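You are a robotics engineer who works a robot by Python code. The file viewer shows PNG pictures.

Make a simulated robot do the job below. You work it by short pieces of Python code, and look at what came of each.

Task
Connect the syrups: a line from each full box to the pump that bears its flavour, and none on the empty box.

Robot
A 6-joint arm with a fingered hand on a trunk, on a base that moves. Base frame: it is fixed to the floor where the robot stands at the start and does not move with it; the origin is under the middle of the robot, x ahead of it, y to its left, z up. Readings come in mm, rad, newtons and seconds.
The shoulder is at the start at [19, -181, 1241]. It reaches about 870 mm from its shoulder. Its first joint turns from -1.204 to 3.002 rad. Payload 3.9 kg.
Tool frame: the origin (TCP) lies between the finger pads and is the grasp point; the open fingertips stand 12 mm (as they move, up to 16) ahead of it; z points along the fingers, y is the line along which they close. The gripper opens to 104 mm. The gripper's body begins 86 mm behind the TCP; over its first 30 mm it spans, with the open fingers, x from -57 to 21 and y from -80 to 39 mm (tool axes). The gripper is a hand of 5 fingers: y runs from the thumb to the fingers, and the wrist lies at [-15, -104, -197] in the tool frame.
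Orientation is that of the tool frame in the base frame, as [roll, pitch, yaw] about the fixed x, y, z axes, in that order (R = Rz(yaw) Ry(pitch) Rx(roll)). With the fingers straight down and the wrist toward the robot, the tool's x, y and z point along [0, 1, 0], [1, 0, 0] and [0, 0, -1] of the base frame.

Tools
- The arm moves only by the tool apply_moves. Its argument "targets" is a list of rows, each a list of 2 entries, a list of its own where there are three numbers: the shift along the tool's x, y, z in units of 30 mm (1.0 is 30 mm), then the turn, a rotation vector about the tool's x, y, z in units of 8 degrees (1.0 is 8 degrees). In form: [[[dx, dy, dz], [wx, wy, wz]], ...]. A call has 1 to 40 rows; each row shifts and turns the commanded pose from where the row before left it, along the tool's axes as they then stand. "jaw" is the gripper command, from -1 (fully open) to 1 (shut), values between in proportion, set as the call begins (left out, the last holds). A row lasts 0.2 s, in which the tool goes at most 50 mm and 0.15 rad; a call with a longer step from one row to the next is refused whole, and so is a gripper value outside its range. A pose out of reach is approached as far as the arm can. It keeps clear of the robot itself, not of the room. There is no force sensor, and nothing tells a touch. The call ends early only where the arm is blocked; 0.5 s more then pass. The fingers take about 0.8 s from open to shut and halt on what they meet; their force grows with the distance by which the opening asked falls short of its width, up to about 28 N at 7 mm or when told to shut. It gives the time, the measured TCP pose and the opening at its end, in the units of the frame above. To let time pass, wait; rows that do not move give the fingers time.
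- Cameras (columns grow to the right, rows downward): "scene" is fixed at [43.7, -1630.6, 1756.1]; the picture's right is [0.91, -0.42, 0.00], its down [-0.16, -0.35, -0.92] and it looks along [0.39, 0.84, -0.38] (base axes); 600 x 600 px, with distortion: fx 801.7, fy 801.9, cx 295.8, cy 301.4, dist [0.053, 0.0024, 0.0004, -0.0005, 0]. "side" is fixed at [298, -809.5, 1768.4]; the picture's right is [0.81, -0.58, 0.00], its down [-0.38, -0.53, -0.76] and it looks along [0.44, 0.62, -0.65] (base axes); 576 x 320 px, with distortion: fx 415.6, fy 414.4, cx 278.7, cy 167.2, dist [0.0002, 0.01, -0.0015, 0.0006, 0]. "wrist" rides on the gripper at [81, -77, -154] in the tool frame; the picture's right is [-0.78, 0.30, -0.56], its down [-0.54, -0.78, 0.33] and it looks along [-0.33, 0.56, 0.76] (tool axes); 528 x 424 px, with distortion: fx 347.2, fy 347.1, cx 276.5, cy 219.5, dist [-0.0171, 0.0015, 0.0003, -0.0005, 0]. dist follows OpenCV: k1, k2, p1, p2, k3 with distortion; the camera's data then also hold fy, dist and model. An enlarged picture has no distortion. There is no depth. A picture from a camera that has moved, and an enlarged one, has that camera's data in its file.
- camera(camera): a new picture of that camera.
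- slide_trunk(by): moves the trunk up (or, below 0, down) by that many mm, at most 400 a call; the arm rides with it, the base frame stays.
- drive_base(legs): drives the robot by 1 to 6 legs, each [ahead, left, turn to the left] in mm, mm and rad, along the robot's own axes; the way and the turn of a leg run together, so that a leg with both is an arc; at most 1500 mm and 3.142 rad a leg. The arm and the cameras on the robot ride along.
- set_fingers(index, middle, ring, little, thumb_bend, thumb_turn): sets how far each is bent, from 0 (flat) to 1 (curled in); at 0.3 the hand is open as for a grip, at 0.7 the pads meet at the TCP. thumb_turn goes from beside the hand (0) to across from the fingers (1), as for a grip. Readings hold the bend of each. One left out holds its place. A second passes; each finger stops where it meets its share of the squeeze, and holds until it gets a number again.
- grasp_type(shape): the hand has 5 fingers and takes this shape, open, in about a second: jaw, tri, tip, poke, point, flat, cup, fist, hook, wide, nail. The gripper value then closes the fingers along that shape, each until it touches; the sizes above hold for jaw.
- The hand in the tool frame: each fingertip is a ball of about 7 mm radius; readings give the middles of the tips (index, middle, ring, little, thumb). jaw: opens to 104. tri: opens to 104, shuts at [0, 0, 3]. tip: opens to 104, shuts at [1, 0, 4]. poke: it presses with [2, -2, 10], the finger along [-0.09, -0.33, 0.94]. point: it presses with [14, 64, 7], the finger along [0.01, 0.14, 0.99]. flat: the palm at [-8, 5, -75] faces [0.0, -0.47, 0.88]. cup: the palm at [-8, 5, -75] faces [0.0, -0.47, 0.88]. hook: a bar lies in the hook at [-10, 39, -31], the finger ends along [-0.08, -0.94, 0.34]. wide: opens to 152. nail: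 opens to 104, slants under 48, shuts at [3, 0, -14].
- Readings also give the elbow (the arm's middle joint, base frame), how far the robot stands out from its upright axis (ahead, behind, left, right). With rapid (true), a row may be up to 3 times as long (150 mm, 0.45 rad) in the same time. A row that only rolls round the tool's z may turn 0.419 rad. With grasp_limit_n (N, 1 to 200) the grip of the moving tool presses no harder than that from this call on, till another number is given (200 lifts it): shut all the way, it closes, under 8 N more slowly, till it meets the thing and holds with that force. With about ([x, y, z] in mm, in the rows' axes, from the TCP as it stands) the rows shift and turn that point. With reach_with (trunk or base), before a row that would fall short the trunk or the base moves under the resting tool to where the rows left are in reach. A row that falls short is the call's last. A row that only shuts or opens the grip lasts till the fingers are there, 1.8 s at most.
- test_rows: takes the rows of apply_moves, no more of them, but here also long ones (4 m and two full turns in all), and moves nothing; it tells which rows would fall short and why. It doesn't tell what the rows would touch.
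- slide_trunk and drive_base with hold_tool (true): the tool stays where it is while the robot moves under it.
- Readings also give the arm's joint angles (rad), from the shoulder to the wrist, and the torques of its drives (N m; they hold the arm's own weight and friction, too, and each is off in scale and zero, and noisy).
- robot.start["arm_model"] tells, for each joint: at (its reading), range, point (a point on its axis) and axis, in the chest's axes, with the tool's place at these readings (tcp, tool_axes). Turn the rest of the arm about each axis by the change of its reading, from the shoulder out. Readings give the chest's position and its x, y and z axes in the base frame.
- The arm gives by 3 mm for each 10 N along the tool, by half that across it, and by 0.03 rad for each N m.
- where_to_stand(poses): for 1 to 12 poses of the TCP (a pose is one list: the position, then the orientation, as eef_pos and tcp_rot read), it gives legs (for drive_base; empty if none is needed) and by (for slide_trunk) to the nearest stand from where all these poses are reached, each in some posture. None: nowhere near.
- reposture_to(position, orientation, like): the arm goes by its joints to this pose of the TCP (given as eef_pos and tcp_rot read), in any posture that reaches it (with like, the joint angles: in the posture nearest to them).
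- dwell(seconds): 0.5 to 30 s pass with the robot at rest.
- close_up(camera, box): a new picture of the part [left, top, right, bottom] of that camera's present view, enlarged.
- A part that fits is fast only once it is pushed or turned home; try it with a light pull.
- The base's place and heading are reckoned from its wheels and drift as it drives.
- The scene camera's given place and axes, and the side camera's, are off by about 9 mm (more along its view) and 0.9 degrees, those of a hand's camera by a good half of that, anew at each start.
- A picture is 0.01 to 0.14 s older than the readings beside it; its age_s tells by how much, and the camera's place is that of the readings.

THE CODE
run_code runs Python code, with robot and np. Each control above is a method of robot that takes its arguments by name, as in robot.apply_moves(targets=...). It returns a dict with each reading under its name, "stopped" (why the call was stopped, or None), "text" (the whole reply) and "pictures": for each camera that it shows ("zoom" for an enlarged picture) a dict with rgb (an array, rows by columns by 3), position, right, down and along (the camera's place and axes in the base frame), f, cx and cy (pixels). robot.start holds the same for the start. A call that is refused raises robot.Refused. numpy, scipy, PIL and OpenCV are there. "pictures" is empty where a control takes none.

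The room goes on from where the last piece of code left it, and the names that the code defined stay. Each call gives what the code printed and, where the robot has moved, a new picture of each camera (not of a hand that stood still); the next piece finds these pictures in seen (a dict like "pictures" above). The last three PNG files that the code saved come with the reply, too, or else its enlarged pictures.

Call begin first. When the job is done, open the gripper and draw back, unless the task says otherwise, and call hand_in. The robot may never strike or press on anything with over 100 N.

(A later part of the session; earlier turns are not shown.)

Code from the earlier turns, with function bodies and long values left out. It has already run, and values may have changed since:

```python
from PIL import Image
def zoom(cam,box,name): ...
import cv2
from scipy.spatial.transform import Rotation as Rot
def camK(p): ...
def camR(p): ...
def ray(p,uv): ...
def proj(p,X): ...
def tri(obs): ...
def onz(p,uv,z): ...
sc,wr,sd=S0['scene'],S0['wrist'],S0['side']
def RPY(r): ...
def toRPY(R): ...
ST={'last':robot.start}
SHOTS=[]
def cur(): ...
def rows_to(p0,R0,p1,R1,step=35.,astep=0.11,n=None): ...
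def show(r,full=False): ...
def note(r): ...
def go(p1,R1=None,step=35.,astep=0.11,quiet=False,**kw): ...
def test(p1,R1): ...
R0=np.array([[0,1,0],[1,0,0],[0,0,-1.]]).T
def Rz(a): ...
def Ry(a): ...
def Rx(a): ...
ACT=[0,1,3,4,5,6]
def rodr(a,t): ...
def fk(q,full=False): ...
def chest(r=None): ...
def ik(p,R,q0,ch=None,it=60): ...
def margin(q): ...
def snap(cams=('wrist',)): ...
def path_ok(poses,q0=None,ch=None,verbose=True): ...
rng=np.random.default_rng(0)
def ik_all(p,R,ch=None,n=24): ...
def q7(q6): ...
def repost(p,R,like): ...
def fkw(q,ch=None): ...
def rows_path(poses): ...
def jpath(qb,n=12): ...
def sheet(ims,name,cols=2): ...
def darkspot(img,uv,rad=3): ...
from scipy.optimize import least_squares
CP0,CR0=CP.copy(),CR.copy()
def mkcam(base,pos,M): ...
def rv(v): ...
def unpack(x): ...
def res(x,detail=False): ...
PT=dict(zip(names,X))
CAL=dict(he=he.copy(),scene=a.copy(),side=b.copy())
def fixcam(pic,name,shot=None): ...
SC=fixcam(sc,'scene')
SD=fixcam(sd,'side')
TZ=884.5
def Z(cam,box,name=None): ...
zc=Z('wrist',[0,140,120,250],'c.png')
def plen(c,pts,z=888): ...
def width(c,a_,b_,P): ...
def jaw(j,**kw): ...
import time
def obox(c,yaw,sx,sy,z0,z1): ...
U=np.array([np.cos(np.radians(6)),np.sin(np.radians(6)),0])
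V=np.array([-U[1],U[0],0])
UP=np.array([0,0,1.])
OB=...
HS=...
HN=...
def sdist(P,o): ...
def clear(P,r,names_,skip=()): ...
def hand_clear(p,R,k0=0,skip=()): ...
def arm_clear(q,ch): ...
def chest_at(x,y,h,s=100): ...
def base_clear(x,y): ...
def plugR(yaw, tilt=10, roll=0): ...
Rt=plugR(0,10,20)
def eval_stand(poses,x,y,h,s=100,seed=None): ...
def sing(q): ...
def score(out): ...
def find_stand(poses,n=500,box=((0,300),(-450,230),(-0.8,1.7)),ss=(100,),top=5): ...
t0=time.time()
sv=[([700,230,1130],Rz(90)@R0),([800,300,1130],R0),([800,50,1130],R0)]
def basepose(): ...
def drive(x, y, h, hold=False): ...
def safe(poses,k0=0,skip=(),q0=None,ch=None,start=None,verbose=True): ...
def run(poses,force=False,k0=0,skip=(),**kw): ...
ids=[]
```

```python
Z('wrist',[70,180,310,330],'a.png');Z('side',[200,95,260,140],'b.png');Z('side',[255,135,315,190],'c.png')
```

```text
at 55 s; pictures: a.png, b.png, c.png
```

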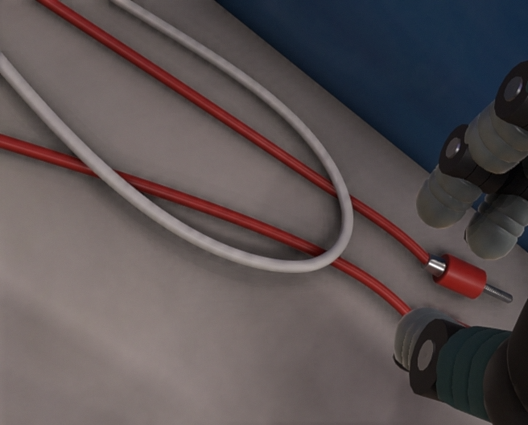

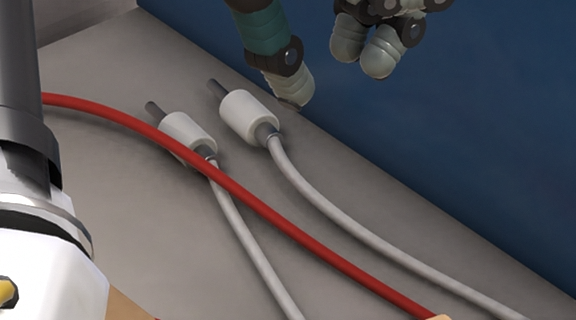

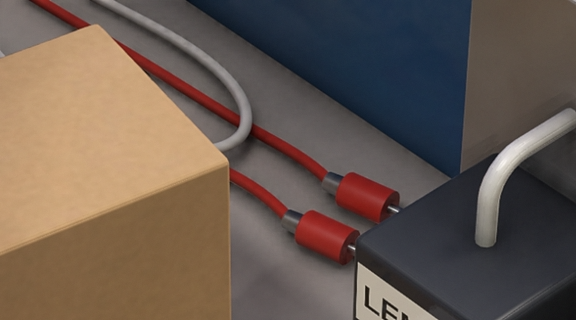

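```python
def dirv(yaw): return np.array([np.cos(np.radians(yaw)),np.sin(np.radians(yaw)),0])
def grasp_pose(c,yaw,tilt=10,roll=0,rev=False,h=3.5):
    c=np.array([c[0],c[1],TZ+10.]);R=plugR(yaw+(180 if rev else 0),tilt,roll)
    return c-(0 if rev else 2.5)*dirv(yaw)+h*UP+0*R[:,2],R
def port_pose(P,yaw,gap,tilt=10,roll=20):
    R=plugR(yaw,tilt,roll);return np.array(P)-dirv(yaw)*(17.5+gap)-3.5*R[:,2],R
PORT=dict(LP=(PT['LP'],-2.5),TP=(PT['TP'],7),CP=(np.array([517,100,928.]),6),pL=(np.array([844,-192,928.]),6),pT=(np.array([856.5,-321.5,928]),6),pC=(np.array([869,-451,928.]),6))
for n,(P,yaw) in PORT.items():
    for roll in (10,20,28):
        print(n,roll,[hand_clear(*port_pose(P,yaw,g,10,roll),3) for g in (0,35)])
for n,c,yaw in [('A',(535.5,-143),-70),('B',(490.5,-149),-78),('W2',(930,422),100),('R1',(908,-37),-85),('R2',(955,-23),-75)]:
    for rev in (0,1):
        print(n,rev,[hand_clear(*grasp_pose(c,yaw,0 if rev else 10,roll,rev),3,('table',)) for roll in (0,8,15)])
```

```text
LP 10 [(1.1, 'pipI', 'lemon'), (6.9, 'neck2', 'cola')]
LP 20 [(1.0, 'pipI', 'lemon'), (31.0, 'cam', 'lemon')]
LP 28 [(1.0, 'pipI', 'lemon'), (30.9, 'cam', 'lemon')]
TP 10 [(2.2, 'pipI', 'tonic'), (25.3, 'cam', 'tonic')]
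TP 20 [(2.2, 'pipI', 'tonic'), (30.5, 'cam', 'tonic')]
TP 28 [(2.2, 'pipI', 'tonic'), (30.4, 'cam', 'tonic')]
CP 10 [(-0.4, 'pipI', 'cola'), (25.7, 'cam', 'cola')]
CP 20 [(-0.4, 'pipI', 'cola'), (31.0, 'cam', 'cola')]
CP 28 [(-0.4, 'pipI', 'cola'), (30.9, 'cam', 'cola')]
pL 10 [(-7.6, 'neck2', 'lemon'), (-2.7, 'neck2', 'lemon')]
pL 20 [(0.6, 'pipI', 'pL'), (21.0, 'palm2', 'tonic')]
pL 28 [(0.9, 'pipI', 'pL'), (17.9, 'palm4', 'tonic')]
pT 10 [(0.1, 'pipI', 'pT'), (10.3, 'neck2', 'tonic')]
pT 20 [(0.6, 'pipI', 'pT'), (11.9, 'neck2', 'tonic')]
pT 28 [(0.9, 'pipI', 'pT'), (11.8, 'neck2', 'tonic')]
pC 10 [(0.1, 'pipI', 'pC'), (24.1, 'wrist', 'tonic')]
pC 20 [(0.6, 'pipI', 'pC'), (35.2, 'pipI', 'pC')]
pC 28 [(0.9, 'pipI', 'pC'), (34.8, 'pipM', 'table')]
A 0 [(-38.6, 'wrist', 'lemon'), (-18.8, 'wrist', 'lemon'), (2.8, 'wrist', 'lemon')]
A 1 [(26.6, 'pipM', 'lemon'), (24.0, 'pipM', 'lemon'), (22.3, 'mcpI', 'lemon')]
B 0 [(-22.1, 'wrist', 'lemon'), (7.3, 'wrist', 'lemon'), (32.6, 'wrist', 'lemon')]
B 1 [(71.0, 'mcpL', 'tonic'), (69.1, 'pipM', 'lemon'), (64.4, 'mcpI', 'lemon')]
W2 0 [(-17.9, 'pipM', 'part'), (-18.7, 'mcpI', 'part'), (-18.6, 'mcpI', 'part')]
W2 1 [(-39.9, 'neck', 'part'), (-47.9, 'neck2', 'part'), (-63.5, 'wrist', 'part')]
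R1 0 [(-59.2, 'wrist', 'part'), (-31.6, 'wrist', 'part'), (-6.2, 'wrist', 'part')]
R1 1 [(-26.9, 'wrist', 'lemon'), (1.9, 'wrist', 'lemon'), (18.0, 'mcpL', 'panel')]
R2 0 [(-49.8, 'neck2', 'part'), (-66.1, 'wrist', 'part'), (-44.8, 'wrist', 'part')]
R2 1 [(1.7, 'pipM', 'part'), (-0.9, 'pipM', 'part'), (-2.4, 'pipM', 'part')]
at 55 s; pictures: none, as the robot has not moved
```

```python
A=(535.5,-143)
seq=[grasp_pose(A,-70,0,5,True),grasp_pose((545,-130),-25,0,8,True),grasp_pose((545,-130),-25,10,8),port_pose(*PORT['LP'],35),port_pose(*PORT['LP'],0)]
for p,R in seq:print(hand_clear(p,R,3,('table',)))
seq2=[seq[0],seq[1],(seq[1][0]+[0,0,120],seq[1][1]),(seq[1][0]+[0,0,120],plugR(65,0,8)),(seq[2][0]+[0,0,120],seq[2][1])]+seq[2:]
rs=find_stand(seq2,600,box=((-100,260),(-450,230),(-1.2,1.2)))
rs2=find_stand(seq2[4:],400,box=((-100,260),(-450,230),(-1.2,1.2)))
```

```text
(24.9, 'pipM', 'lemon')
(4.6, 'mcpL', 'lemon')
(-9.4, 'cam', 'lemon')
(31.0, 'cam', 'lemon')
(1.0, 'pipI', 'lemon')
[  -0.29 -130.59  -58.22    0.52  100.  ]
[  -0.29 -114.03  -56.17    0.43  100.  ]
[  -0.29 -121.71  -56.54    0.47  100.  ]
[  -0.3  -115.78  -55.63    0.45  100.  ]
[  -0.31 -103.31  -55.01    0.39  100.  ]
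    [ 0.38  0.39  1.36  0.32 -1.2   0.1 ] (127.0, 'fore', 'tonic') 119
    [ 0.63  0.43  1.03  0.73 -1.36 -0.85] (76.2, 'fore', 'lemon') 73
    [ 0.68  0.51  1.31  0.77 -1.63 -0.67] (155.4, 'fore', 'tonic') 90
    [ 0.63  0.26  1.39 -0.16 -1.68  0.79] (132.4, 'fore', 'cola') 121
    [ 0.93  0.14  0.81 -0.4  -2.01  2.35] (79.1, 'fore', 'cola') 74
    [ 0.98  0.12  0.31 -0.37 -1.6   2.53] (-11.4, 'fore', 'cola') 21
    [ 0.85  0.08  0.76 -0.28 -1.62  2.15] (20.3, 'fore', 'cola') 68
    [ 1.16  0.1   0.13 -0.3  -1.31  2.21] (9.8, 'fore', 'cola') 0
[ -0.46 131.79 206.9   -0.28 100.  ]
[ -0.47 145.99 201.72  -0.2  100.  ]
[ -0.48 119.77 195.95  -0.24 100.  ]
[ -0.49 123.73 198.7   -0.18 100.  ]
[ -0.49 122.3  191.37  -0.17 100.  ]
    [ 0.49 -0.31  1.56 -0.87 -1.92  1.56] (49.3, 'fore', 'cola') 140
    [ 0.36 -0.26  1.36 -0.78 -1.66  1.78] (-18.5, 'fore', 'cola') 135
    [ 0.32 -0.38  1.58 -0.64 -1.68  1.35] (14.1, 'fore', 'cola') 139
    [ 0.42 -0.36  1.43 -0.61 -1.65  1.42] (5.0, 'fore', 'cola') 140
at 55 s; pictures: none, as the robot has not moved
```

```python
SEEDS=dict(dn=q7([0.4,0.5,1.6,0.0,-1.3,1.2]),dnflip=q7([0.4,0.5,1.6,2.4,1.3,-1.5]),up=q7([-0.7,2.1,1.5,0.5,-0.6,2.0]),out=q7([0.0,1.1,1.6,0.3,-1.0,1.8]))
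def score2(out): return min(min(margin(q)/0.3,c[0]/40,sing(q)/50) for q,c in out)
def find2(poses,seed,n=250,box=((-100,300),(-650,230),(-1.2,1.7)),s=105,fam=None):
    res_=[]
    for k in range(n):
        if k>n*0.55 and res_:
            res_.sort(key=lambda t:-t[0]);b=res_[rng.integers(min(3,len(res_)))];x,y,h=np.array(b[1:4])+rng.normal(size=3)*[25,25,0.1]
        else: x,y,h=[rng.uniform(*b) for b in box]
        bc=base_clear(x,y)
        if bc<25:continue
        out=eval_stand(poses,x,y,h,s,seed)
        if out is None:continue
        if fam and not all(fam(q) for q,c in out):continue
        res_.append((min(score2(out),bc/35),x,y,h,s,out))
    res_.sort(key=lambda t:-t[0])
    if res_:
        print('  ',np.round(res_[0][:5],2))
        for q,c in res_[0][5]:print('      ',q[ACT].round(2),c,round(sing(q)))
    else:print('   none')
    return res_
FAM=dict(dn=lambda q:q[1]<1.45 and q[5]<0,dnflip=lambda q:q[1]<1.45 and q[5]>0,up=lambda q:q[1]>1.65)
for n,(P,yaw) in PORT.items():
    for f in ('dn','dnflip'):
        print(n,f);find2([port_pose(P,yaw,35,10,25),port_pose(P,yaw,0,10,25)],SEEDS[f],fam=FAM[f])
```

```text
LP dn
   [   0.88   16.35 -397.77    0.96  105.  ]
       [ 0.83 -0.08  0.8  -0.29 -1.74  2.69] (52.6, 'fore', 'cola') 74
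       [ 0.94 -0.03  0.59 -0.25 -1.64  2.68] (35.4, 'fore', 'cola') 49
LP dnflip
   [   0.43   61.21 -308.25    0.54  105.  ]
       [ 0.65 -0.26  1.17  2.66  1.85 -0.86] (68.9, 'fore', 'lemon') 90
       [ 0.77 -0.2   0.99  2.73  1.79 -0.84] (52.0, 'fore', 'lemon') 76
TP dn
   [   1.33 -109.55   -5.81    0.46  105.  ]
       [ 0.01  0.93  1.56  0.68 -1.51  1.99] (90.8, 'fore', 'tonic') 67
       [ 0.22  0.81  1.37  0.55 -1.55  1.84] (54.4, 'fore', 'tonic') 76
TP dnflip
   [   0.43  -26.71 -288.9    -0.03  105.  ]
       [ 0.42 -0.25  1.56  2.7   1.8  -1.69] (100.0, 'fore', 'tonic') 121
       [ 0.54 -0.23  1.37  2.73  1.74 -1.64] (72.3, 'fore', 'tonic') 114
CP dn
   [   1.17 -192.55  122.7     0.42  105.  ]
       [ 0.7   0.05  1.04 -0.21 -1.66  1.92] (85.2, 'fore', 'cola') 98
       [ 0.85  0.06  0.76 -0.2  -1.53  1.93] (56.5, 'fore', 'cola') 67
CP dnflip
   [  0.48 -24.65 158.05  -0.05 105.  ]
       [ 0.35 -0.26  1.66  2.68  1.82 -1.72] (99.5, 'fore', 'cola') 118
       [ 0.46 -0.23  1.49  2.72  1.78 -1.67] (72.0, 'fore', 'cola') 121
pL dn
   [  0.48 144.7  207.39   0.35 105.  ]
       [ 0.56  0.7   0.94  0.38 -1.44  1.53] (19.3, 'fore', 'lemon') 60
       [ 0.86  0.62  0.5   0.22 -1.28  1.41] (20.4, 'fore', 'lemon') 25
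pL dnflip
   [   0.2   212.03 -334.25    0.2   105.  ]
       [ 0.8  -0.29  0.9   2.69  1.64 -1.23] (8.8, 'el', 'tonic') 66
       [ 1.09 -0.25  0.36  2.77  1.4  -1.11] (61.8, 'el', 'tonic') 10
pT dn
   [   0.45  157.55 -515.29    1.3   105.  ]
       [ 0.    0.92  1.59  0.71 -1.74  2.86] (18.2, 'fore', 'tonic') 62
       [ 0.13  0.88  1.41  0.65 -1.72  2.72] (20.9, 'fore', 'tonic') 65
pT dnflip
   none
pC dn
   [   0.86  182.29 -459.83    0.99  105.  ]
       [-0.13  0.95  1.78  0.71 -1.68  2.71] (35.5, 'fore', 'tonic') 56
       [ 0.02  0.88  1.61  0.64 -1.7   2.56] (34.6, 'fore', 'tonic') 67
pC dnflip
   none
at 55 s; pictures: none, as the robot has not moved
```

```python
for n in ('pL','pT','pC'):
    P,yaw=PORT[n]
    for f,sd_ in (('up',SEEDS['up']),('up',q7([-0.8,2.2,1.3,-0.3,0.8,2.0])),('dn',SEEDS['out'])):
        print(n,f);find2([port_pose(P,yaw,35,10,25),port_pose(P,yaw,0,10,25)],sd_,n=350,fam=FAM[f],s=110)
```

```text
pL up
   [   0.21   89.64 -199.88    1.14  110.  ]
       [-0.8   1.66  1.61  1.34 -0.92  2.94] (41.7, 'fore', 'lemon') 20
       [-1.08  1.94  1.43  1.74 -0.65  2.79] (31.5, 'fore', 'lemon') 33
pL up
   [   0.75  242.   -248.74    1.12  110.  ]
       [-0.88  1.89  1.73 -1.72  0.84 -0.02] (62.7, 'fore', 'lemon') 41
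       [-0.93  1.92  1.6  -1.58  0.78 -0.17] (57.4, 'fore', 'pLpipe') 54
pL dn
   [  0.45 126.08 106.15   0.34 110.  ]
       [ 0.64  0.48  0.97  0.17 -1.51  1.62] (18.1, 'fore', 'lemon') 74
       [ 0.86  0.44  0.6   0.08 -1.35  1.56] (18.7, 'fore', 'lemon') 40
pT up
   [   0.29  124.1  -241.94    0.97  110.  ]
       [-0.84  1.71  1.67  1.29 -0.87  2.9 ] (18.6, 'fore', 'tonic') 28
       [-1.07  1.96  1.51  1.62 -0.63  2.78] (20.8, 'fore', 'tonic') 39
pT up
   [   0.75  258.1  -363.22    1.09  110.  ]
       [-0.87  1.87  1.75 -1.75  0.85 -0.02] (73.8, 'fore', 'pTpipe') 37
       [-0.92  1.92  1.62 -1.61  0.79 -0.17] (57.4, 'fore', 'pTpipe') 52
pT dn
   [   0.45  143.49 -594.68    1.45  110.  ]
       [ 0.08  0.94  1.4   0.72 -1.7   2.86] (18.2, 'fore', 'tonic') 60
       [ 0.23  0.9   1.18  0.63 -1.67  2.7 ] (21.0, 'fore', 'tonic') 58
pC up
   [   0.52  221.79 -235.18    0.67  110.  ]
       [-0.81  1.68  1.85  1.08 -0.89  2.83] (40.6, 'fore', 'tonic') 30
       [-1.    1.94  1.72  1.29 -0.65  2.85] (43.0, 'fore', 'tonic') 56
pC up
   none
pC dn
   [   0.88  139.4  -588.26    1.23  110.  ]
       [ 0.01  0.93  1.52  0.71 -1.68  2.73] (36.5, 'fore', 'tonic') 62
       [ 0.17  0.88  1.32  0.62 -1.67  2.58] (35.0, 'fore', 'tonic') 65
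at 55 s; pictures: none, as the robot has not moved
```

```python
out=[]
for x in range(510,600,10):
    for y in range(-230,0,10):
        for yaw in range(-60,11,10):
            c1=hand_clear(*grasp_pose((x,y),yaw,0,8,True),3,('table',))[0];c2=hand_clear(*grasp_pose((x,y),yaw,10,8),3,('table',))[0]
            out.append((min(c1,c2),x,y,yaw,c1,c2))
out.sort(reverse=True)
for o in out[:12]:print(o)
print([o for o in out if o[1]>=530][:8])
```

```text
(39.7, 510, -100, 10, 39.7, 40.6)
(38.5, 510, -110, 10, 38.5, 40.0)
(34.9, 510, -90, 10, 34.9, 41.2)
(30.8, 510, -90, 0, 43.6, 30.8)
(30.5, 520, -100, 10, 30.5, 30.9)
(30.4, 510, -80, 10, 30.4, 39.2)
(30.3, 520, -110, 10, 32.6, 30.3)
(30.3, 510, -100, 0, 43.0, 30.3)
(29.7, 510, -110, 0, 36.5, 29.7)
(29.4, 510, -120, 10, 29.4, 39.4)
(28.3, 520, -120, 10, 28.3, 29.7)
(27.5, 510, -120, 0, 27.5, 29.1)
[(21.3, 530, -100, 10, 21.5, 21.3), (20.7, 530, -110, 10, 22.6, 20.7), (20.1, 530, -120, 10, 22.2, 20.1), (18.4, 530, -130, 10, 18.4, 19.5), (17.5, 530, -90, 10, 17.5, 21.8), (15.0, 530, -80, 10, 15.0, 22.4), (12.1, 530, -160, -40, 12.1, 17.0), (11.8, 540, -100, 10, 12.8, 11.8)]
at 55 s; pictures: none, as the robot has not moved
```

```python
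seqA=[grasp_pose(A,-70,0,5,True),grasp_pose((530,-115),-5,0,8,True)]
seqA=[(seqA[0][0]+[0,0,70],seqA[0][1])]+seqA+[(seqA[1][0]+[0,0,120],seqA[1][1])]
rs=find2(seqA,SEEDS['dn'],fam=FAM['dn'],s=100,box=((-100,200),(-300,200),(-0.6,1.2)))
pf,Rf=grasp_pose((530,-115),-5,10,8)
rs=find2([(pf+[0,0,120],Rf),(pf,Rf),port_pose(*PORT['LP'],35,10,25),port_pose(*PORT['LP'],0,10,25)],SEEDS['dn'],fam=FAM['dn'],s=100,n=400)
```

```text
[   1.65  -81.12 -378.92    1.15  100.  ]
       [ 0.23  0.56  1.67  0.17 -1.51  0.8 ] (124.1, 'fore', 'tonic') 103
       [ 0.2   0.48  1.51  0.09 -1.32  0.79] (117.8, 'fore', 'tonic') 120
       [ 0.35  0.61  1.34  0.81 -1.27 -0.49] (66.0, 'fore', 'tonic') 94
       [ 0.41  0.76  1.58  0.92 -1.5  -0.3 ] (103.9, 'el', 'tonic') 85
   [  0.38 -73.46 -39.07   0.17 100.  ]
       [ 0.79 -0.29  1.04 -0.76 -1.86  1.89] (83.2, 'fore', 'cola') 103
       [ 0.73 -0.25  0.75 -0.71 -1.59  2.1 ] (15.1, 'fore', 'cola') 76
       [ 0.83 -0.26  0.77 -0.42 -1.57  2.05] (26.1, 'fore', 'cola') 75
       [ 1.06 -0.22  0.34 -0.37 -1.37  2.13] (19.3, 'fore', 'cola') 25
at 55 s; pictures: none, as the robot has not moved
```

```python
def chk(poses,x,y,h,s=100,seed=None):
    o=eval_stand(poses,x,y,h,s,seed if seed is not None else SEEDS['dn']);print('stand',x,y,h,'base clear',round(base_clear(x,y)))
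    if o is None:print('  no');return
    for q,c in o:print('   ',q[ACT].round(2),c,round(sing(q)),round(margin(q),2))
chk(seqA,-60,-220,0.75)
if run([([640,150,1170],Rz(50)@Ry(-15)@R0)]):
    drive(-60,-220,0.75)
    p,R=seqA[0]
    if run([(p+[0,0,170],Rz(20)@Ry(-10)@R0),(p,R)]):
        jaw(0.25);print(snap(('wrist','scene','side')))
```

```text
stand -60 -220 0.75 base clear 333
    [ 0.27  0.3   1.79  0.09 -1.54  0.42] (143.7, 'fore', 'tonic') 116 0.47
    [ 0.21  0.26  1.64  0.04 -1.33  0.42] (125.7, 'fore', 'tonic') 133 0.66
    [ 0.39  0.38  1.45  0.72 -1.48 -0.75] (81.0, 'fore', 'tonic') 114 0.53
    [ 0.49  0.47  1.68  0.81 -1.74 -0.55] (117.4, 'el', 'tonic') 105 0.27
[ 640.  150. 1170.] err 121.3 marg 0.21 sing 4 [-0.27  1.74  2.3   0.91 -0.69  1.05] (73.3, 'tt', 'cola') (107.7, 'up', 'tonic')
NOT RUN
at 55 s; pictures: none, as the robot has not moved
```

```python
def runpath(poses,force=False,k0=0,skip=(),**kw):
    # one continuous call through all poses
    import io,contextlib
    buf=io.StringIO()
    with contextlib.redirect_stdout(buf): ok=safe(poses,k0,skip)
    L=buf.getvalue().strip().split('\n')
    if not ok and not force: print('\n'.join(L));print('NOT RUN');return False
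    print(L[-1])
    rows=rows_path(poses)
    for i in range(0,len(rows),40):
        r=note(robot.apply_moves(targets=rows[i:i+40],**kw))
        if r['stopped']:break
    show(r);e=cur()[0]-np.array(poses[-1][0]);print('   err',e,r['joint angles'])
    if r['stopped'] or np.linalg.norm(e)>8: print('SHORT',r['text']);return False
    return True
QH=np.array(q7([0.55,0.25,2.0,0.21,-1.7,0.2]))
if runpath(jpath(QH,8)):
    drive(-60,-220,0.75)
    p,R=seqA[0]
    if run([(p+[0,0,170],Rz(20)@Ry(-10)@R0),(p,R)]):
        jaw(0.25);print(snap(('wrist','scene','side')))
```

```text
[ 586.  300. 1147.] err 0.0 marg 0.32 sing 94 [ 0.54  0.27  2.    0.23 -1.68  0.21] (56.9, 'tt', 'far') (59.1, 'el', 'cola')
t 59.3 pos [ 585.8  299.5 1146.9] rot [ 2.956 -0.056  2.488] w 20.5 stop None
   err [ 0.213 -0.16  -0.126] [0.545, 0.264, 0.0, 2.002, 0.227, -1.703, 0.204]
t 62.1 pos [ 537.8  -55.8 1146.1] rot [ 2.957 -0.057  2.245] w 20.5 stop None
  base [ -57.2   -219.4      0.763]
[ 536. -143. 1138.] err 0.0 marg 0.24 sing 68 [ 0.38  0.42  2.15  0.09 -1.77  0.47] (81.7, 'tm', 'lemon') (166.3, 'el', 'tonic')
[ 536. -143.  968.] err 0.0 marg 0.26 sing 71 [ 0.24  0.34  1.82  0.11 -1.54  0.45] (24.9, 'pipM', 'lemon') (142.5, 'fore', 'tonic')
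t 63.7 pos [ 534.9 -144.5 1139.4] rot [2.963 0.001 1.921] w 20.5 stop None
   err [-0.6 -1.5  1.4] [ 0.026 -0.238  0.065]
t 65.4 pos [ 533.7 -143.2  967.4] rot [-3.053 -0.004  1.923] w 20.5 stop None
   err [-1.8 -0.2 -0.6] [0.189 0.15  0.18 ]
jaw 0.25 w 37.7 [0.55, 0.55, 0.95, 0.96, 0.55, 1.0] [[8.5, 27.1, 4.2], [-9.5, 27.3, 4.0], [-25.3, -6.5, -56.6], [-35.9, -7.7, -61.5], [-0.4, -26.9, 2.5]]
17
at 66 s; pictures: scene, wrist, side
```

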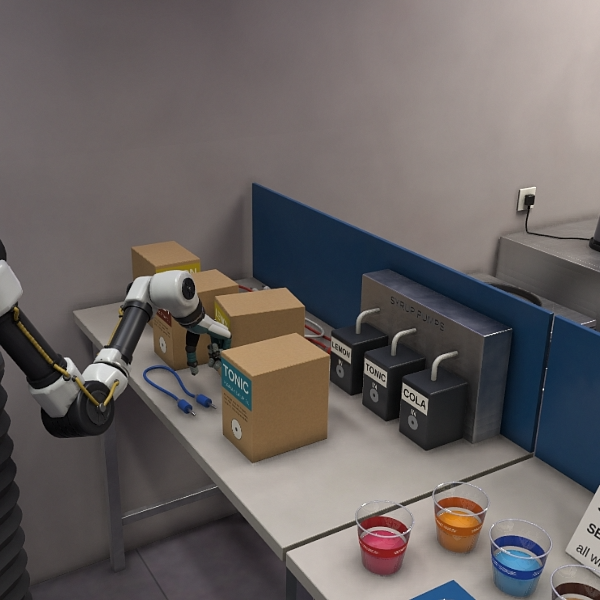

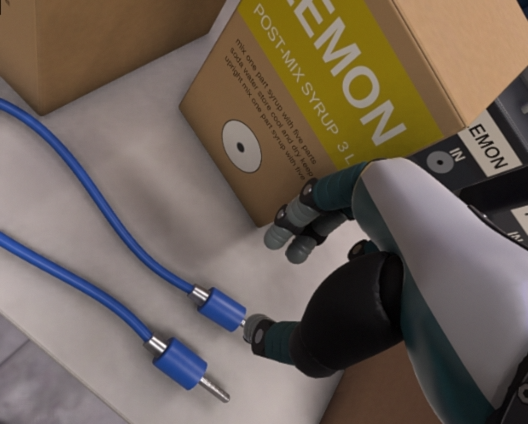

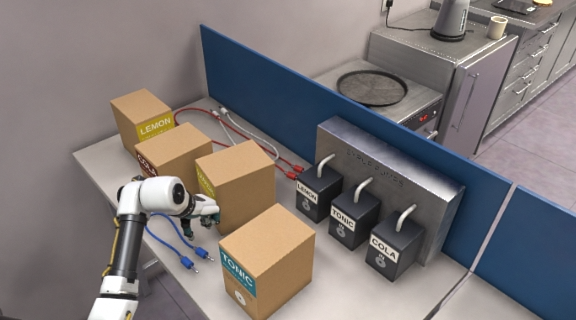

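```python
from scipy.ndimage import map_coordinates
def nowcam(name):
    if name=='wrist':
        p,R=cur();return fixcam(mkcam(wr,p+R@CP0,R@CR0),'wrist')
    return SC if name=='scene' else SD
SIZE=dict(wrist=(528,424),scene=(600,600),side=(576,320))
def Zat(name,X,mag):
    u,v=proj(nowcam(name),X)[0];W,H=SIZE[name];w,h=W/mag/2,H/mag/2
    u=np.clip(u,w,W-w);v=np.clip(v,h,H-h)
    c=Z(name,[u-w,v-h,u+w,v+h]);c['name']=name;return c
DIM=dict(Rb=10.,Lb=30.,Rp=2.9,Lp=29.)
def perp(d,C,F):
    n=(C-F)-d*((C-F)@d);D=np.linalg.norm(n);n/=D;return n,np.cross(d,n),D
def plug_model(F,d,C,dim=None,parts=('body','pin','front','rear','tip')):
    g=dim or DIM;n,m,D=perp(d,C,F);P=[];T=[];L=[]
    for part,r,ss in (('body',g['Rb'],np.linspace(-g['Lb']+3,-1.5,14)),('pin',g['Rp'],np.linspace(7,g['Lp']-3,14))):
        if part not in parts:continue
        ca=r/D;sa=np.sqrt(1-ca*ca)
        for sg in(1,-1):
            for s_ in ss:P.append(F+s_*d+r*(ca*n+sg*sa*m));T.append(d);L.append(part)
    ax=(C-F)@d
    for part,s_,r,far in (('front',0,g['Rb'],ax>0),('rear',-g['Lb'],g['Rb']-0.3,ax<-g['Lb']),('tip',g['Lp'],g['Rp']-1,ax>g['Lp'])):
        if part not in parts:continue
        angs=np.radians([-75,-65,-55,-45,-35,35,45,55,65,75] if (part!='tip' and far) else ([-70,-55,-40,-25,-10,10,25,40,55,70] if part!='tip' else [-40,-15,15,40]))
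        for a_ in angs:
            e=(-1 if far else 1)*np.cos(a_)*n+np.sin(a_)*m;P.append(F+s_*d+r*e);T.append(np.cross(d,e));L.append(part)
    return np.array(P),np.array(T),L
def edge_search(cam,P,T,w,sig=1.2):
    if '_g' not in cam: cam['_g']=cv2.GaussianBlur(np.sqrt(cam['rgb'].astype(np.float32)+8),(0,0),sig)
    uv=proj(cam,P);t=proj(cam,P+0.3*T)-uv;t/=np.linalg.norm(t,axis=1)[:,None];nn=np.c_[-t[:,1],t[:,0]]
    o=np.arange(-w-1,w+1.01,0.25);G=0
    prof=np.zeros((len(P),len(o),3))
    for k in(-2,0,2):
        Q=uv[:,None,:]+o[None,:,None]*nn[:,None,:]+k*t[:,None,:]
        prof+=np.stack([map_coordinates(cam['_g'][:,:,c],[Q[...,1],Q[...,0]],order=1,mode='nearest') for c in range(3)],-1)/3
    G=np.linalg.norm(prof[:,8:]-prof[:,:-8],axis=2);oo=o[4:-4]
    Gw=np.minimum(G,1.5)+0.2*G;Gw=Gw*np.exp(-0.5*(oo/(0.9*w))**2);i=Gw.argmax(1)
    H,W=cam['rgb'].shape[:2];inside=(uv[:,0]>3)&(uv[:,0]<W-3)&(uv[:,1]>3)&(uv[:,1]<H-3)
    return uv+oo[i][:,None]*nn,nn,np.clip(G[np.arange(len(P)),i]/0.6,0,1)*inside
def dvec(yaw,pit): return np.array([np.cos(yaw)*np.cos(pit),np.sin(yaw)*np.cos(pit),np.sin(pit)])
def fit_generic(cams,x0,model,prior,ws=(1.6,1.0,0.6,0.4,0.3),masks=None):
    x=np.array(x0,float)
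    for wmm in ws:
        E=[]
        for k,c in enumerate(cams):
            P,T,L=model(x,c);sc_=c['f']/np.linalg.norm(P.mean(0)-c['position']);q,nn,wt=edge_search(c,P,T,max(1.5,wmm*sc_))
            if c.get('mask') is not None: wt=wt*c['mask'](proj(c,P),L)
            E.append((q,nn,wt))
        def f(x):
            return np.concatenate([((proj(c,model(x,c)[0])-q)*nn).sum(1)*wt/0.7 for c,(q,nn,wt) in zip(cams,E)]+[prior(x)])
        s_=least_squares(f,x,loss='cauchy',f_scale=max(1,wmm*2));x=s_.x
    r_=f(x);return x,s_,E,np.mean(np.abs(r_)<1.5)
def overlay(c,P,q=None,col=(0,255,0)):
    im=c['rgb'].copy()
    for u in proj(c,P):cv2.circle(im,(int(round(u[0]*16)),int(round(u[1]*16))),20,col,-1,cv2.LINE_AA,4)
    return im
def fit_table(cams,c,yaw,free=False,ws=(4,2.5,1.6,1.0,0.6,0.4)):
    F0=np.array([c[0],c[1],TZ+10])+15*dirv(yaw);x0=np.r_[F0,np.radians(yaw),0,[DIM[k] for k in('Rb','Lb','Rp','Lp')]]
    model=lambda x,c:plug_model(x[:3],dvec(x[3],x[4]),c['position'],dict(zip(('Rb','Lb','Rp','Lp'),x[5:])))
    sg=np.r_[30,30,0.05 if free else 1,0.5,0.03,[2 if free else 0.01]*4]
    x,s_,E,fr=fit_generic(cams,x0,model,lambda x:(x-x0)/sg,ws)
    cen=x[:3]-x[6]/2*dvec(x[3],x[4]);print('centre',cen.round(1),'yaw %.1f pitch %.1f'%tuple(np.degrees(x[3:5])),'dims',x[5:].round(2),'inl %.2f'%fr)
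    return cen,np.degrees(x[3]),[overlay(c,model(x,c)[0]) for c in cams]
cw=Zat('wrist',[492,-158,894],4);cw2=Zat('wrist',[535,-143,894],4);cs=Zat('side',[515,-158,894],6);cn=Zat('scene',[515,-158,894],6)
ims=[]
for cam in (cw,zc,cs,cn):
    cen,yaw,o=fit_table([cam],(490.5,-149),-78,free=cam in () or (cam is cw) or (cam is zc));ims+=o
cen,yaw,o=fit_table([cw2],A,-70);ims+=o
for cam in (zc,cs,cn):fit_table([cam],A,-70,free=cam is zc)
sheet(ims,'a.png',3)
```

```text
centre [ 488.7 -151.6  895.2] yaw -80.5 pitch -2.3 dims [ 7.5  34.8   0.01 28.14] inl 0.98
centre [ 490.7 -148.9  894.1] yaw -78.8 pitch 1.4 dims [10.38 29.68  1.38 29.42] inl 1.00
centre [ 490.7 -148.2  893.3] yaw -80.5 pitch 5.4 dims [10.  30.   2.9 29. ] inl 0.99
centre [ 475.6 -198.8  922.7] yaw -82.6 pitch 4.4 dims [10.  30.   2.9 29. ] inl 0.96
centre [ 539.7 -149.3  883.9] yaw -83.7 pitch 46.5 dims [10.  30.   2.9 29. ] inl 0.98
centre [ 535.6 -142.6  894.3] yaw -70.1 pitch 0.9 dims [10.35 29.3   1.26 30.14] inl 1.00
centre [ 535.9 -141.5  892.9] yaw -73.6 pitch 6.5 dims [10.  30.   2.9 29. ] inl 0.94
centre [ 521.5 -185.3  918.4] yaw -76.3 pitch 5.2 dims [10.  30.   2.9 29. ] inl 0.98
at 66 s; pictures: a.png
```

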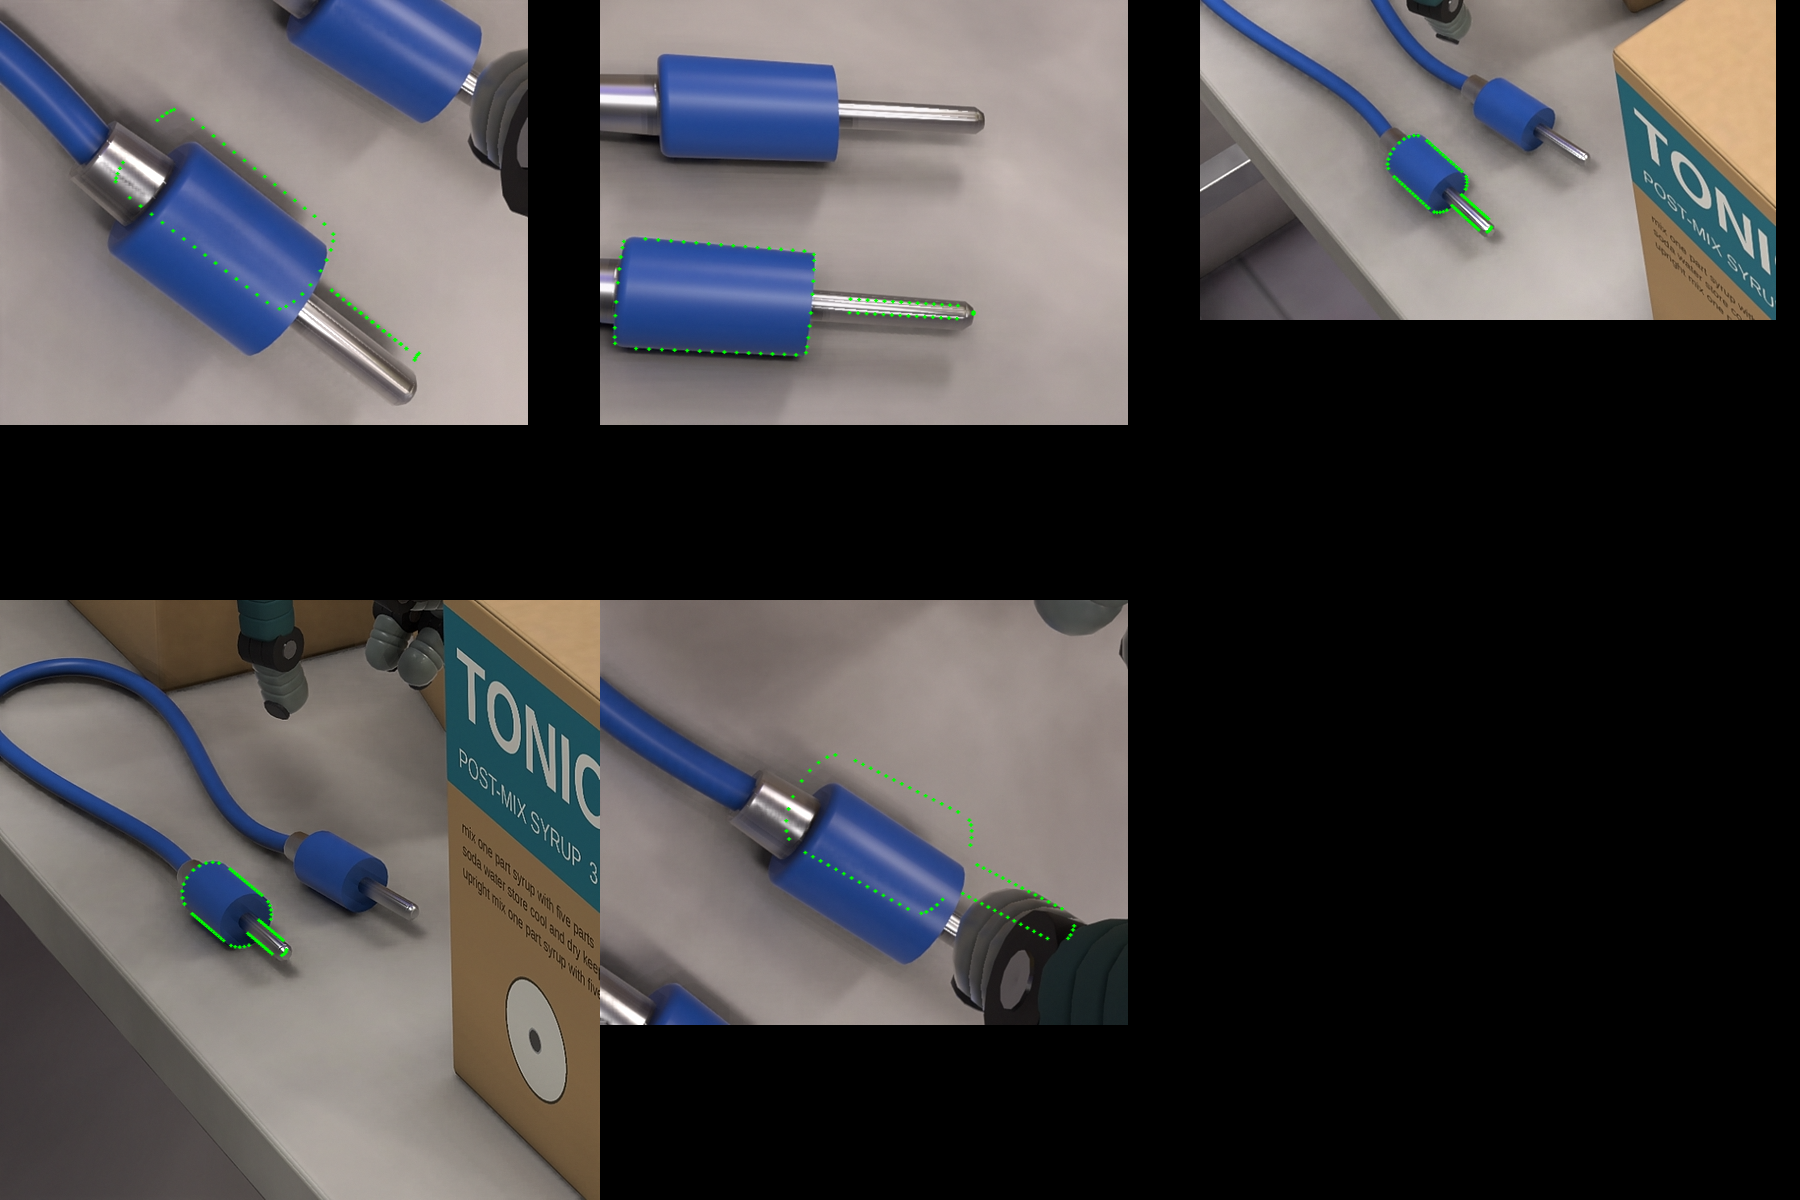

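```python
W={'R':np.eye(3),'t':np.zeros(3)}   # odometry frame -> world (start) frame
def cur():
    r=ST['last'];return W['R']@np.array(r['eef_pos'],float)+W['t'],W['R']@RPY(r['tcp_rot'])
def chest(r=None):
    r=r or ST['last'];C=np.array(r['chest axes']).T;u,s,vt=np.linalg.svd(C);return W['R']@np.array(r['chest position'],float)+W['t'],W['R']@u@vt
def basepose():
    b=np.array(ST['last']['robot x, y, heading'],float);p=W['R']@np.r_[b[:2],0]+W['t'];return np.array([p[0],p[1],b[2]+np.arctan2(W['R'][1,0],W['R'][0,0])])
def wristcam(pic):
    p,R=cur();he=CAL['he'];c=mkcam(pic,p+R@(CP0+he[:3]),R@CR0@rv(he[3:]/1000));c['tool']=(p,R);c['name']='wrist';return c
def nowcam(name): return wristcam(wr) if name=='wrist' else (SC if name=='scene' else SD)
def Z(cam,box,name=None):
    p=robot.close_up(camera=cam,box=[float(b) for b in box])['pictures']['zoom']
    if name: Image.fromarray(p['rgb']).save(name)
    c=wristcam(p) if cam=='wrist' else fixcam(p,cam);c['name']=cam;return c
def Wfull(): return wristcam(robot.camera(camera='wrist')['pictures']['wrist'])
def localize(obs,sig=(15,15,1.5,0.015),verbose=True):
    # obs: (cam taken at the present pose, uv, world point)
    p0=cur()[0]
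    def T(x): R=Rz(np.degrees(x[3]));return R,p0+x[:3]-R@p0
    def f(x):
        R,t=T(x);out=[]
        for c,uv,X in obs:
            c2=mkcam(c,R@c['position']+t,R@camR(c));out.append((proj(c2,X)[0]-uv)*np.linalg.norm(np.array(X)-c['position'])/c['f']/1.0)
        return np.r_[np.concatenate(out),x/np.array(sig)]
    s_=least_squares(f,np.zeros(4),x_scale=[1,1,1,0.003]);R,t=T(s_.x);W['R']=R@W['R'];W['t']=R@W['t']+t
    for c in {id(o[0]):o[0] for o in obs}.values():
        M=R@camR(c);c['position']=R@c['position']+t;c['right'],c['down'],c['along']=M.T
    if verbose:print('loc shift',s_.x[:3].round(1),'yaw %.2f'%np.degrees(s_.x[3]),'res mm',s_.fun[:-4].round(1))
DIM=dict(Rb=10.45,Lb=30.,Rp=3.1,Lp=29.7)
def edge_search(cam,P,T,w,L=None,cen=None,sig=1.0):
    if '_g' not in cam: cam['_g']=cv2.GaussianBlur(np.sqrt(cam['rgb'].astype(np.float32)+8),(0,0),sig)
    uv=proj(cam,P);t=proj(cam,P+0.3*T)-uv;t/=np.linalg.norm(t,axis=1)[:,None];nn=np.c_[-t[:,1],t[:,0]]
    if cen is not None: nn*=np.sign(((uv-proj(cam,cen))*nn).sum(1))[:,None]
    o=np.arange(-w-1.5,w+1.51,0.25);prof=np.zeros((len(P),len(o),3))
    for k in(-3,-1.5,0,1.5,3):
        Q=uv[:,None,:]+o[None,:,None]*nn[:,None,:]+k*t[:,None,:]
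        prof+=np.stack([map_coordinates(cam['_g'][:,:,c],[Q[...,1],Q[...,0]],order=1,mode='nearest') for c in range(3)],-1)/5
    D=prof[:,8:]-prof[:,:-8];G=np.linalg.norm(D,axis=2);Gc=np.linalg.norm(D-D.mean(2,keepdims=True),axis=2);oo=o[4:-4]
    I=[];wt=[]
    for k in range(len(P)):
        g=G[k]+(3*Gc[k] if L[k] in('body','front','rear') else 0)
        if L[k] in('pin','tip'):
            pk=[i for i in range(1,len(oo)-1) if g[i]>=g[i-1] and g[i]>g[i+1] and g[i]>min(0.55,0.5*g.max())]
            i=pk[-1] if pk else g.argmax()
        else: i=(g*np.exp(-0.5*(oo/(1.2*w))**2)).argmax()
        I.append(i);wt.append(min(1,g[i]/0.7)*(0<i<len(oo)-1))
    H,W_=cam['rgb'].shape[:2];inside=(uv[:,0]>3)&(uv[:,0]<W_-3)&(uv[:,1]>3)&(uv[:,1]<H-3)
    return uv+oo[I][:,None]*nn,nn,np.array(wt)*inside
def plug_m(F,d,C,dim=None,parts=('body','pin','front','rear','tip')):
    P,T,L=plug_model(F,d,C,dim,parts);g=dim or DIM
    s_=np.clip((P-F)@d,-g['Lb']+6,1e9);s_=np.where(np.array(L)=='front',-6,s_);s_=np.where(np.array(L)=='tip',g['Lp']-4,s_)
    return P,T,L,F+s_[:,None]*d
def fit_generic(cams,x0,model,prior,ws=(1.6,1.0,0.6,0.4,0.3)):
    x=np.array(x0,float)
    for wmm in ws:
        E=[]
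        for k,c in enumerate(cams):
            P,T,L,cen=model(x,c);sc_=c['f']/np.linalg.norm(P.mean(0)-c['position']);w=max(1.5,wmm*sc_);q,nn,wt=edge_search(c,P,T,w,L,cen)
            if c.get('mask') is not None: wt=wt*c['mask'](proj(c,P),np.array(L))
            E.append((q,nn,wt,max(0.8,w/3)))
        def r0(x): return [((proj(c,model(x,c)[0])-q)*nn).sum(1) for c,(q,nn,wt,s0) in zip(cams,E)]
        for it in range(4):
            rw=[wt/np.sqrt(1+(r_/(s0*(3 if it==0 else 1)))**2) for r_,(q,nn,wt,s0) in zip(r0(x),E)]
            s_=least_squares(lambda x:np.concatenate([r_*w_/1.5 for r_,w_ in zip(r0(x),rw)]+[prior(x)]),x,method='lm');x=s_.x
    return x,s_,E,[round(float(np.mean((np.abs(r_)<1.2)&(e[2]>0.3))),2) for r_,e in zip(r0(x),E)]
def fit_table(cams,c,yaw,free=False,ws=(2.5,1.6,1.0,0.6,0.4)):
    F0=np.array([c[0],c[1],TZ+10.45])+15*dirv(yaw);x0=np.r_[F0,np.radians(yaw),0,[DIM[k] for k in('Rb','Lb','Rp','Lp')]]
    model=lambda x,c:plug_m(x[:3],dvec(x[3],x[4]),c['position'],dict(zip(('Rb','Lb','Rp','Lp'),x[5:])))
    sg=np.r_[30,30,0.05 if free else 0.3,0.5,0.02,[1 if free else 0.01]*4]
    x,s_,E,fr=fit_generic(cams,x0,model,lambda x:(x-x0)/sg,ws)
    cen=x[:3]-x[6]/2*dvec(x[3],x[4]);print('centre',cen.round(1),'yaw %.1f pitch %.1f'%tuple(np.degrees(x[3:5])),'dims',x[5:].round(2),'inl',fr)
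    return cen,np.degrees(x[3]),[overlay(c,model(x,c)[0]) for c in cams]
cf=Wfull()
localize([(cf,darkspot(cf['rgb'],(240,147)),PT['LP']),(cf,darkspot(cf['rgb'],(440,162),2),PT['pL']),(cf,(230,400),np.array([499.3,-192.5,895]))])
cw=Zat('wrist',[492,-158,894],4);cw2=Zat('wrist',[535,-143,894],4)
ims=[]
for cam in (cw,zc,cs,cn):
    cen,yaw,o=fit_table([cam],(490.5,-149),-78,free=(cam is cw) or (cam is zc));ims+=o
cen,yaw,o=fit_table([cw2],A,-70);ims+=o
for cam in (zc,cs,cn):fit_table([cam],A,-70,free=cam is zc)
sheet(ims,'a.png',3)
```

```text
loc shift [ 6.7 10.5  0.7] yaw 1.86 res mm [ 0.1 -0.8 -0.5 -0.1  0.6  0.7]
centre [ 490.2 -147.2  895. ] yaw -77.4 pitch -0.4 dims [10.26 29.18  4.18 29.14] inl [0.66]
centre [ 490.2 -148.8  894.9] yaw -78.2 pitch 0.2 dims [10.32 29.61  2.41 29.5 ] inl [0.97]
centre [ 490.4 -149.1  894.7] yaw -79.6 pitch 0.9 dims [10.45 30.    3.1  29.7 ] inl [0.96]
centre [ 489.9 -150.8  894.6] yaw -80.1 pitch 1.1 dims [10.45 30.    3.1  29.7 ] inl [0.99]
centre [ 535.  -141.   894.3] yaw -72.1 pitch 1.5 dims [10.45 30.    3.1  29.7 ] inl [0.5]
centre [ 535.1 -142.8  894.8] yaw -71.4 pitch 0.4 dims [10.3  29.17  3.09 29.57] inl [0.95]
centre [ 535.4 -143.   894.8] yaw -71.7 pitch 0.4 dims [10.45 30.    3.1  29.7 ] inl [0.91]
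centre [ 535.  -143.7  894.4] yaw -73.3 pitch 2.2 dims [10.45 30.    3.1  29.7 ] inl [1.0]
at 66 s; pictures: a.png
```

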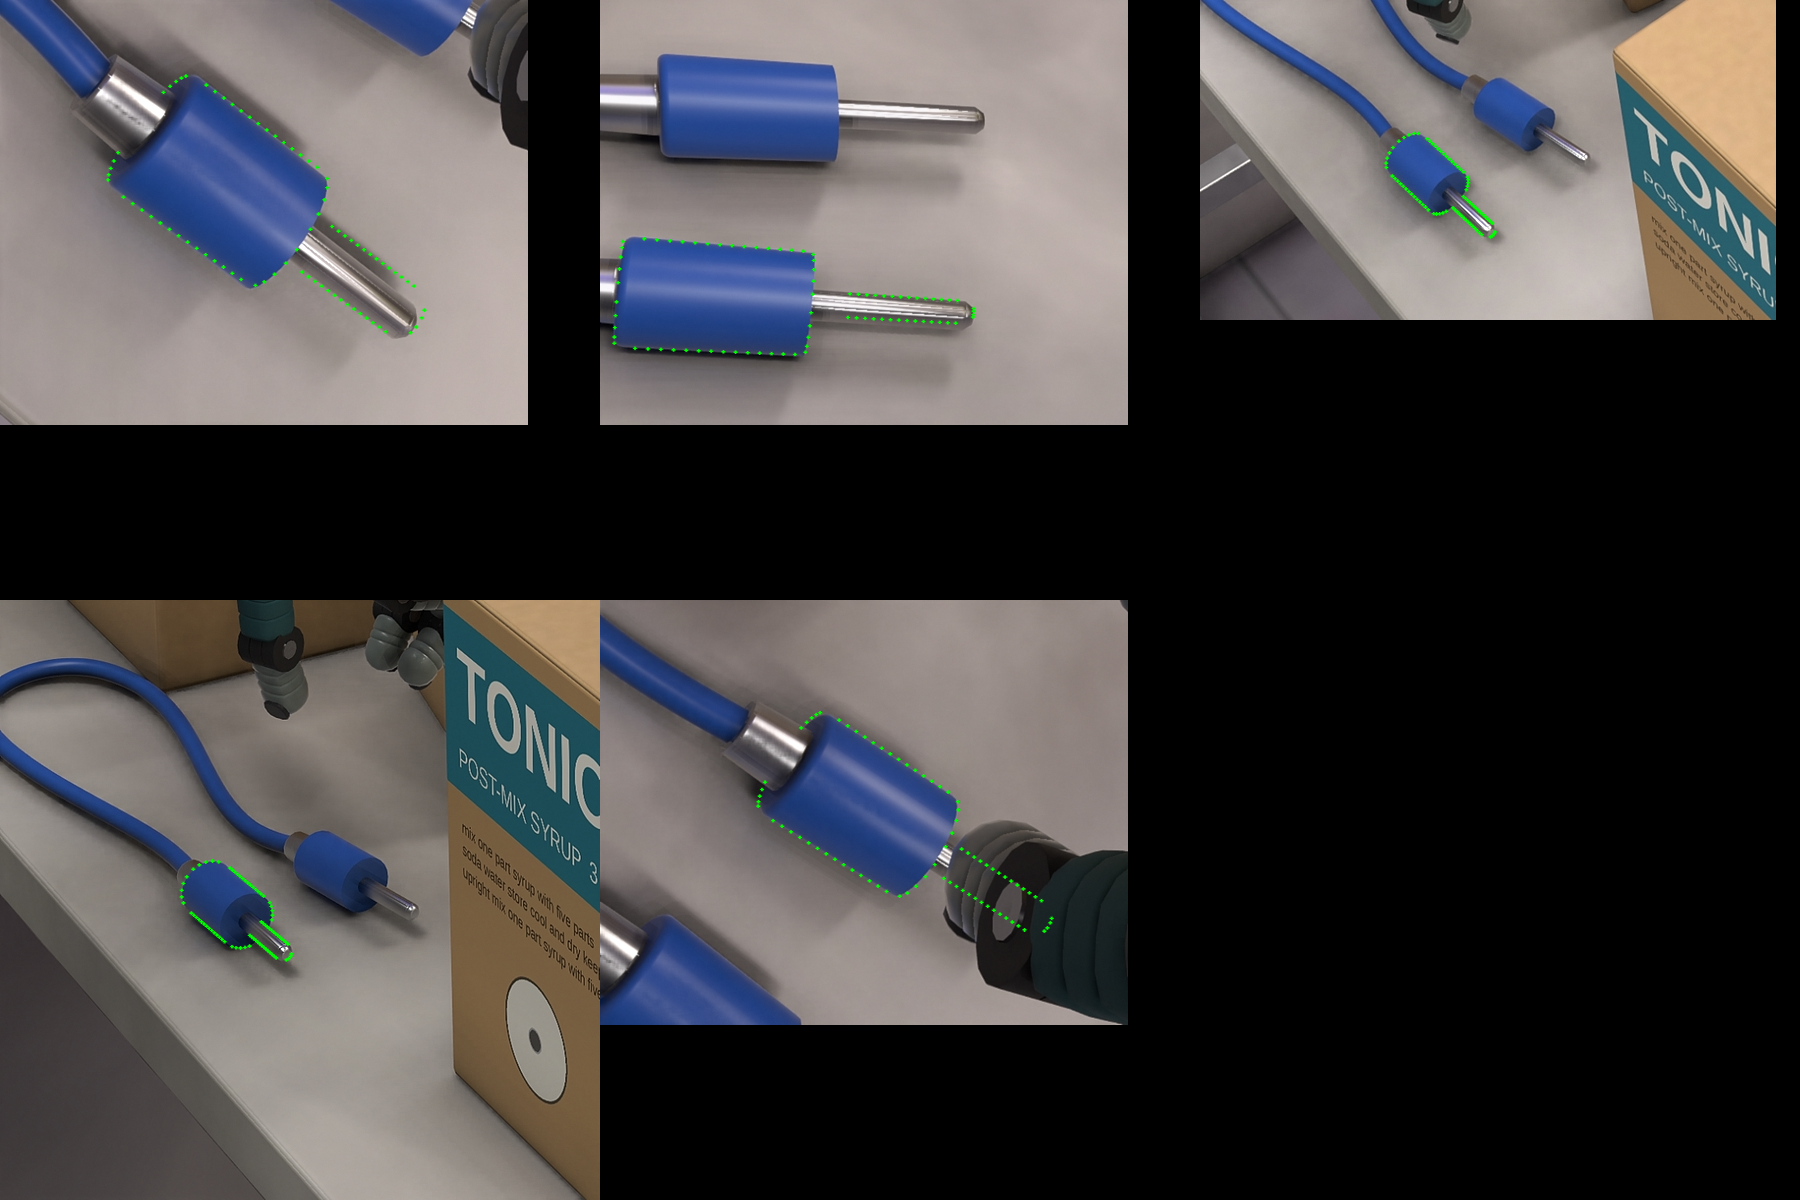

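```python
def grasp_pose(c,yaw,tilt=10,roll=0,rev=False,h=3.8,back=2.5):
    c=np.array([c[0],c[1],TZ+10.3]);R=plugR(yaw+(180 if rev else 0),tilt,roll)
    return c-(0 if rev else back)*dirv(yaw)+h*UP,R
def goto(p,R=None,tol=0.6,n=3,**kw):
    # go, then mend what is left
    R=cur()[1] if R is None else R;p=np.array(p,float)
    for k in range(n):
        r=go(p,R,quiet=True,**kw);pc,Rc=cur();e=pc-p;ea=np.degrees(Rot.from_matrix(Rc@R.T).as_rotvec())
        if r['stopped'] or np.linalg.norm(e)>6 or (np.linalg.norm(e)<tol and np.linalg.norm(ea)<0.5):break
    print('goto',k+1,'at',pc.round(1),'err',e.round(1),ea.round(1),'w',r['grip_width'],r['stopped']);return r
jaw(0.35)
p,R=grasp_pose((535,-141.5),-72,0,0,True)
if safe([(p+[0,0,30],R),(p,R)],3,('table',)):
    goto(p+[0,0,30],R,tol=1);goto(p+[0,0,2],R,step=10,tol=1)
    sheet([Zat('wrist',p,3)['rgb'],Zat('scene',p,6)['rgb'],Zat('side',p,6)['rgb']],'a.png',3)
```

```text
jaw 0.35 w 31.2 [0.59, 0.58, 0.96, 0.97, 0.59, 1.0] [[7.8, 21.7, 4.1], [-9.0, 23.3, 4.4], [-25.3, -6.5, -56.6], [-37.1, -7.5, -63.1], [0.6, -20.2, 2.7]]
[ 535. -142.  929.] err 0.0 marg 0.56 sing 116 [ 0.12  0.29  1.81 -0.02 -1.36  0.53] (20.8, 'pipM', 'lemon') (138.7, 'fore', 'tonic')
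[ 535. -142.  899.] err 0.0 marg 0.67 sing 125 [ 0.1   0.27  1.73 -0.04 -1.26  0.53] (26.8, 'pipM', 'lemon') (135.1, 'fore', 'tonic')
goto 2 at [ 535.4 -141.3  928.3] err [ 0.4  0.2 -0.3] [-0.1  0.2 -0.3] w 32.8 None
goto 2 at [ 535.4 -142.3  900.3] err [ 0.4 -0.8 -0.3] [-0.2 -0.1  0. ] w 32.8 None
at 70 s; pictures: scene, wrist, side, a.png
```

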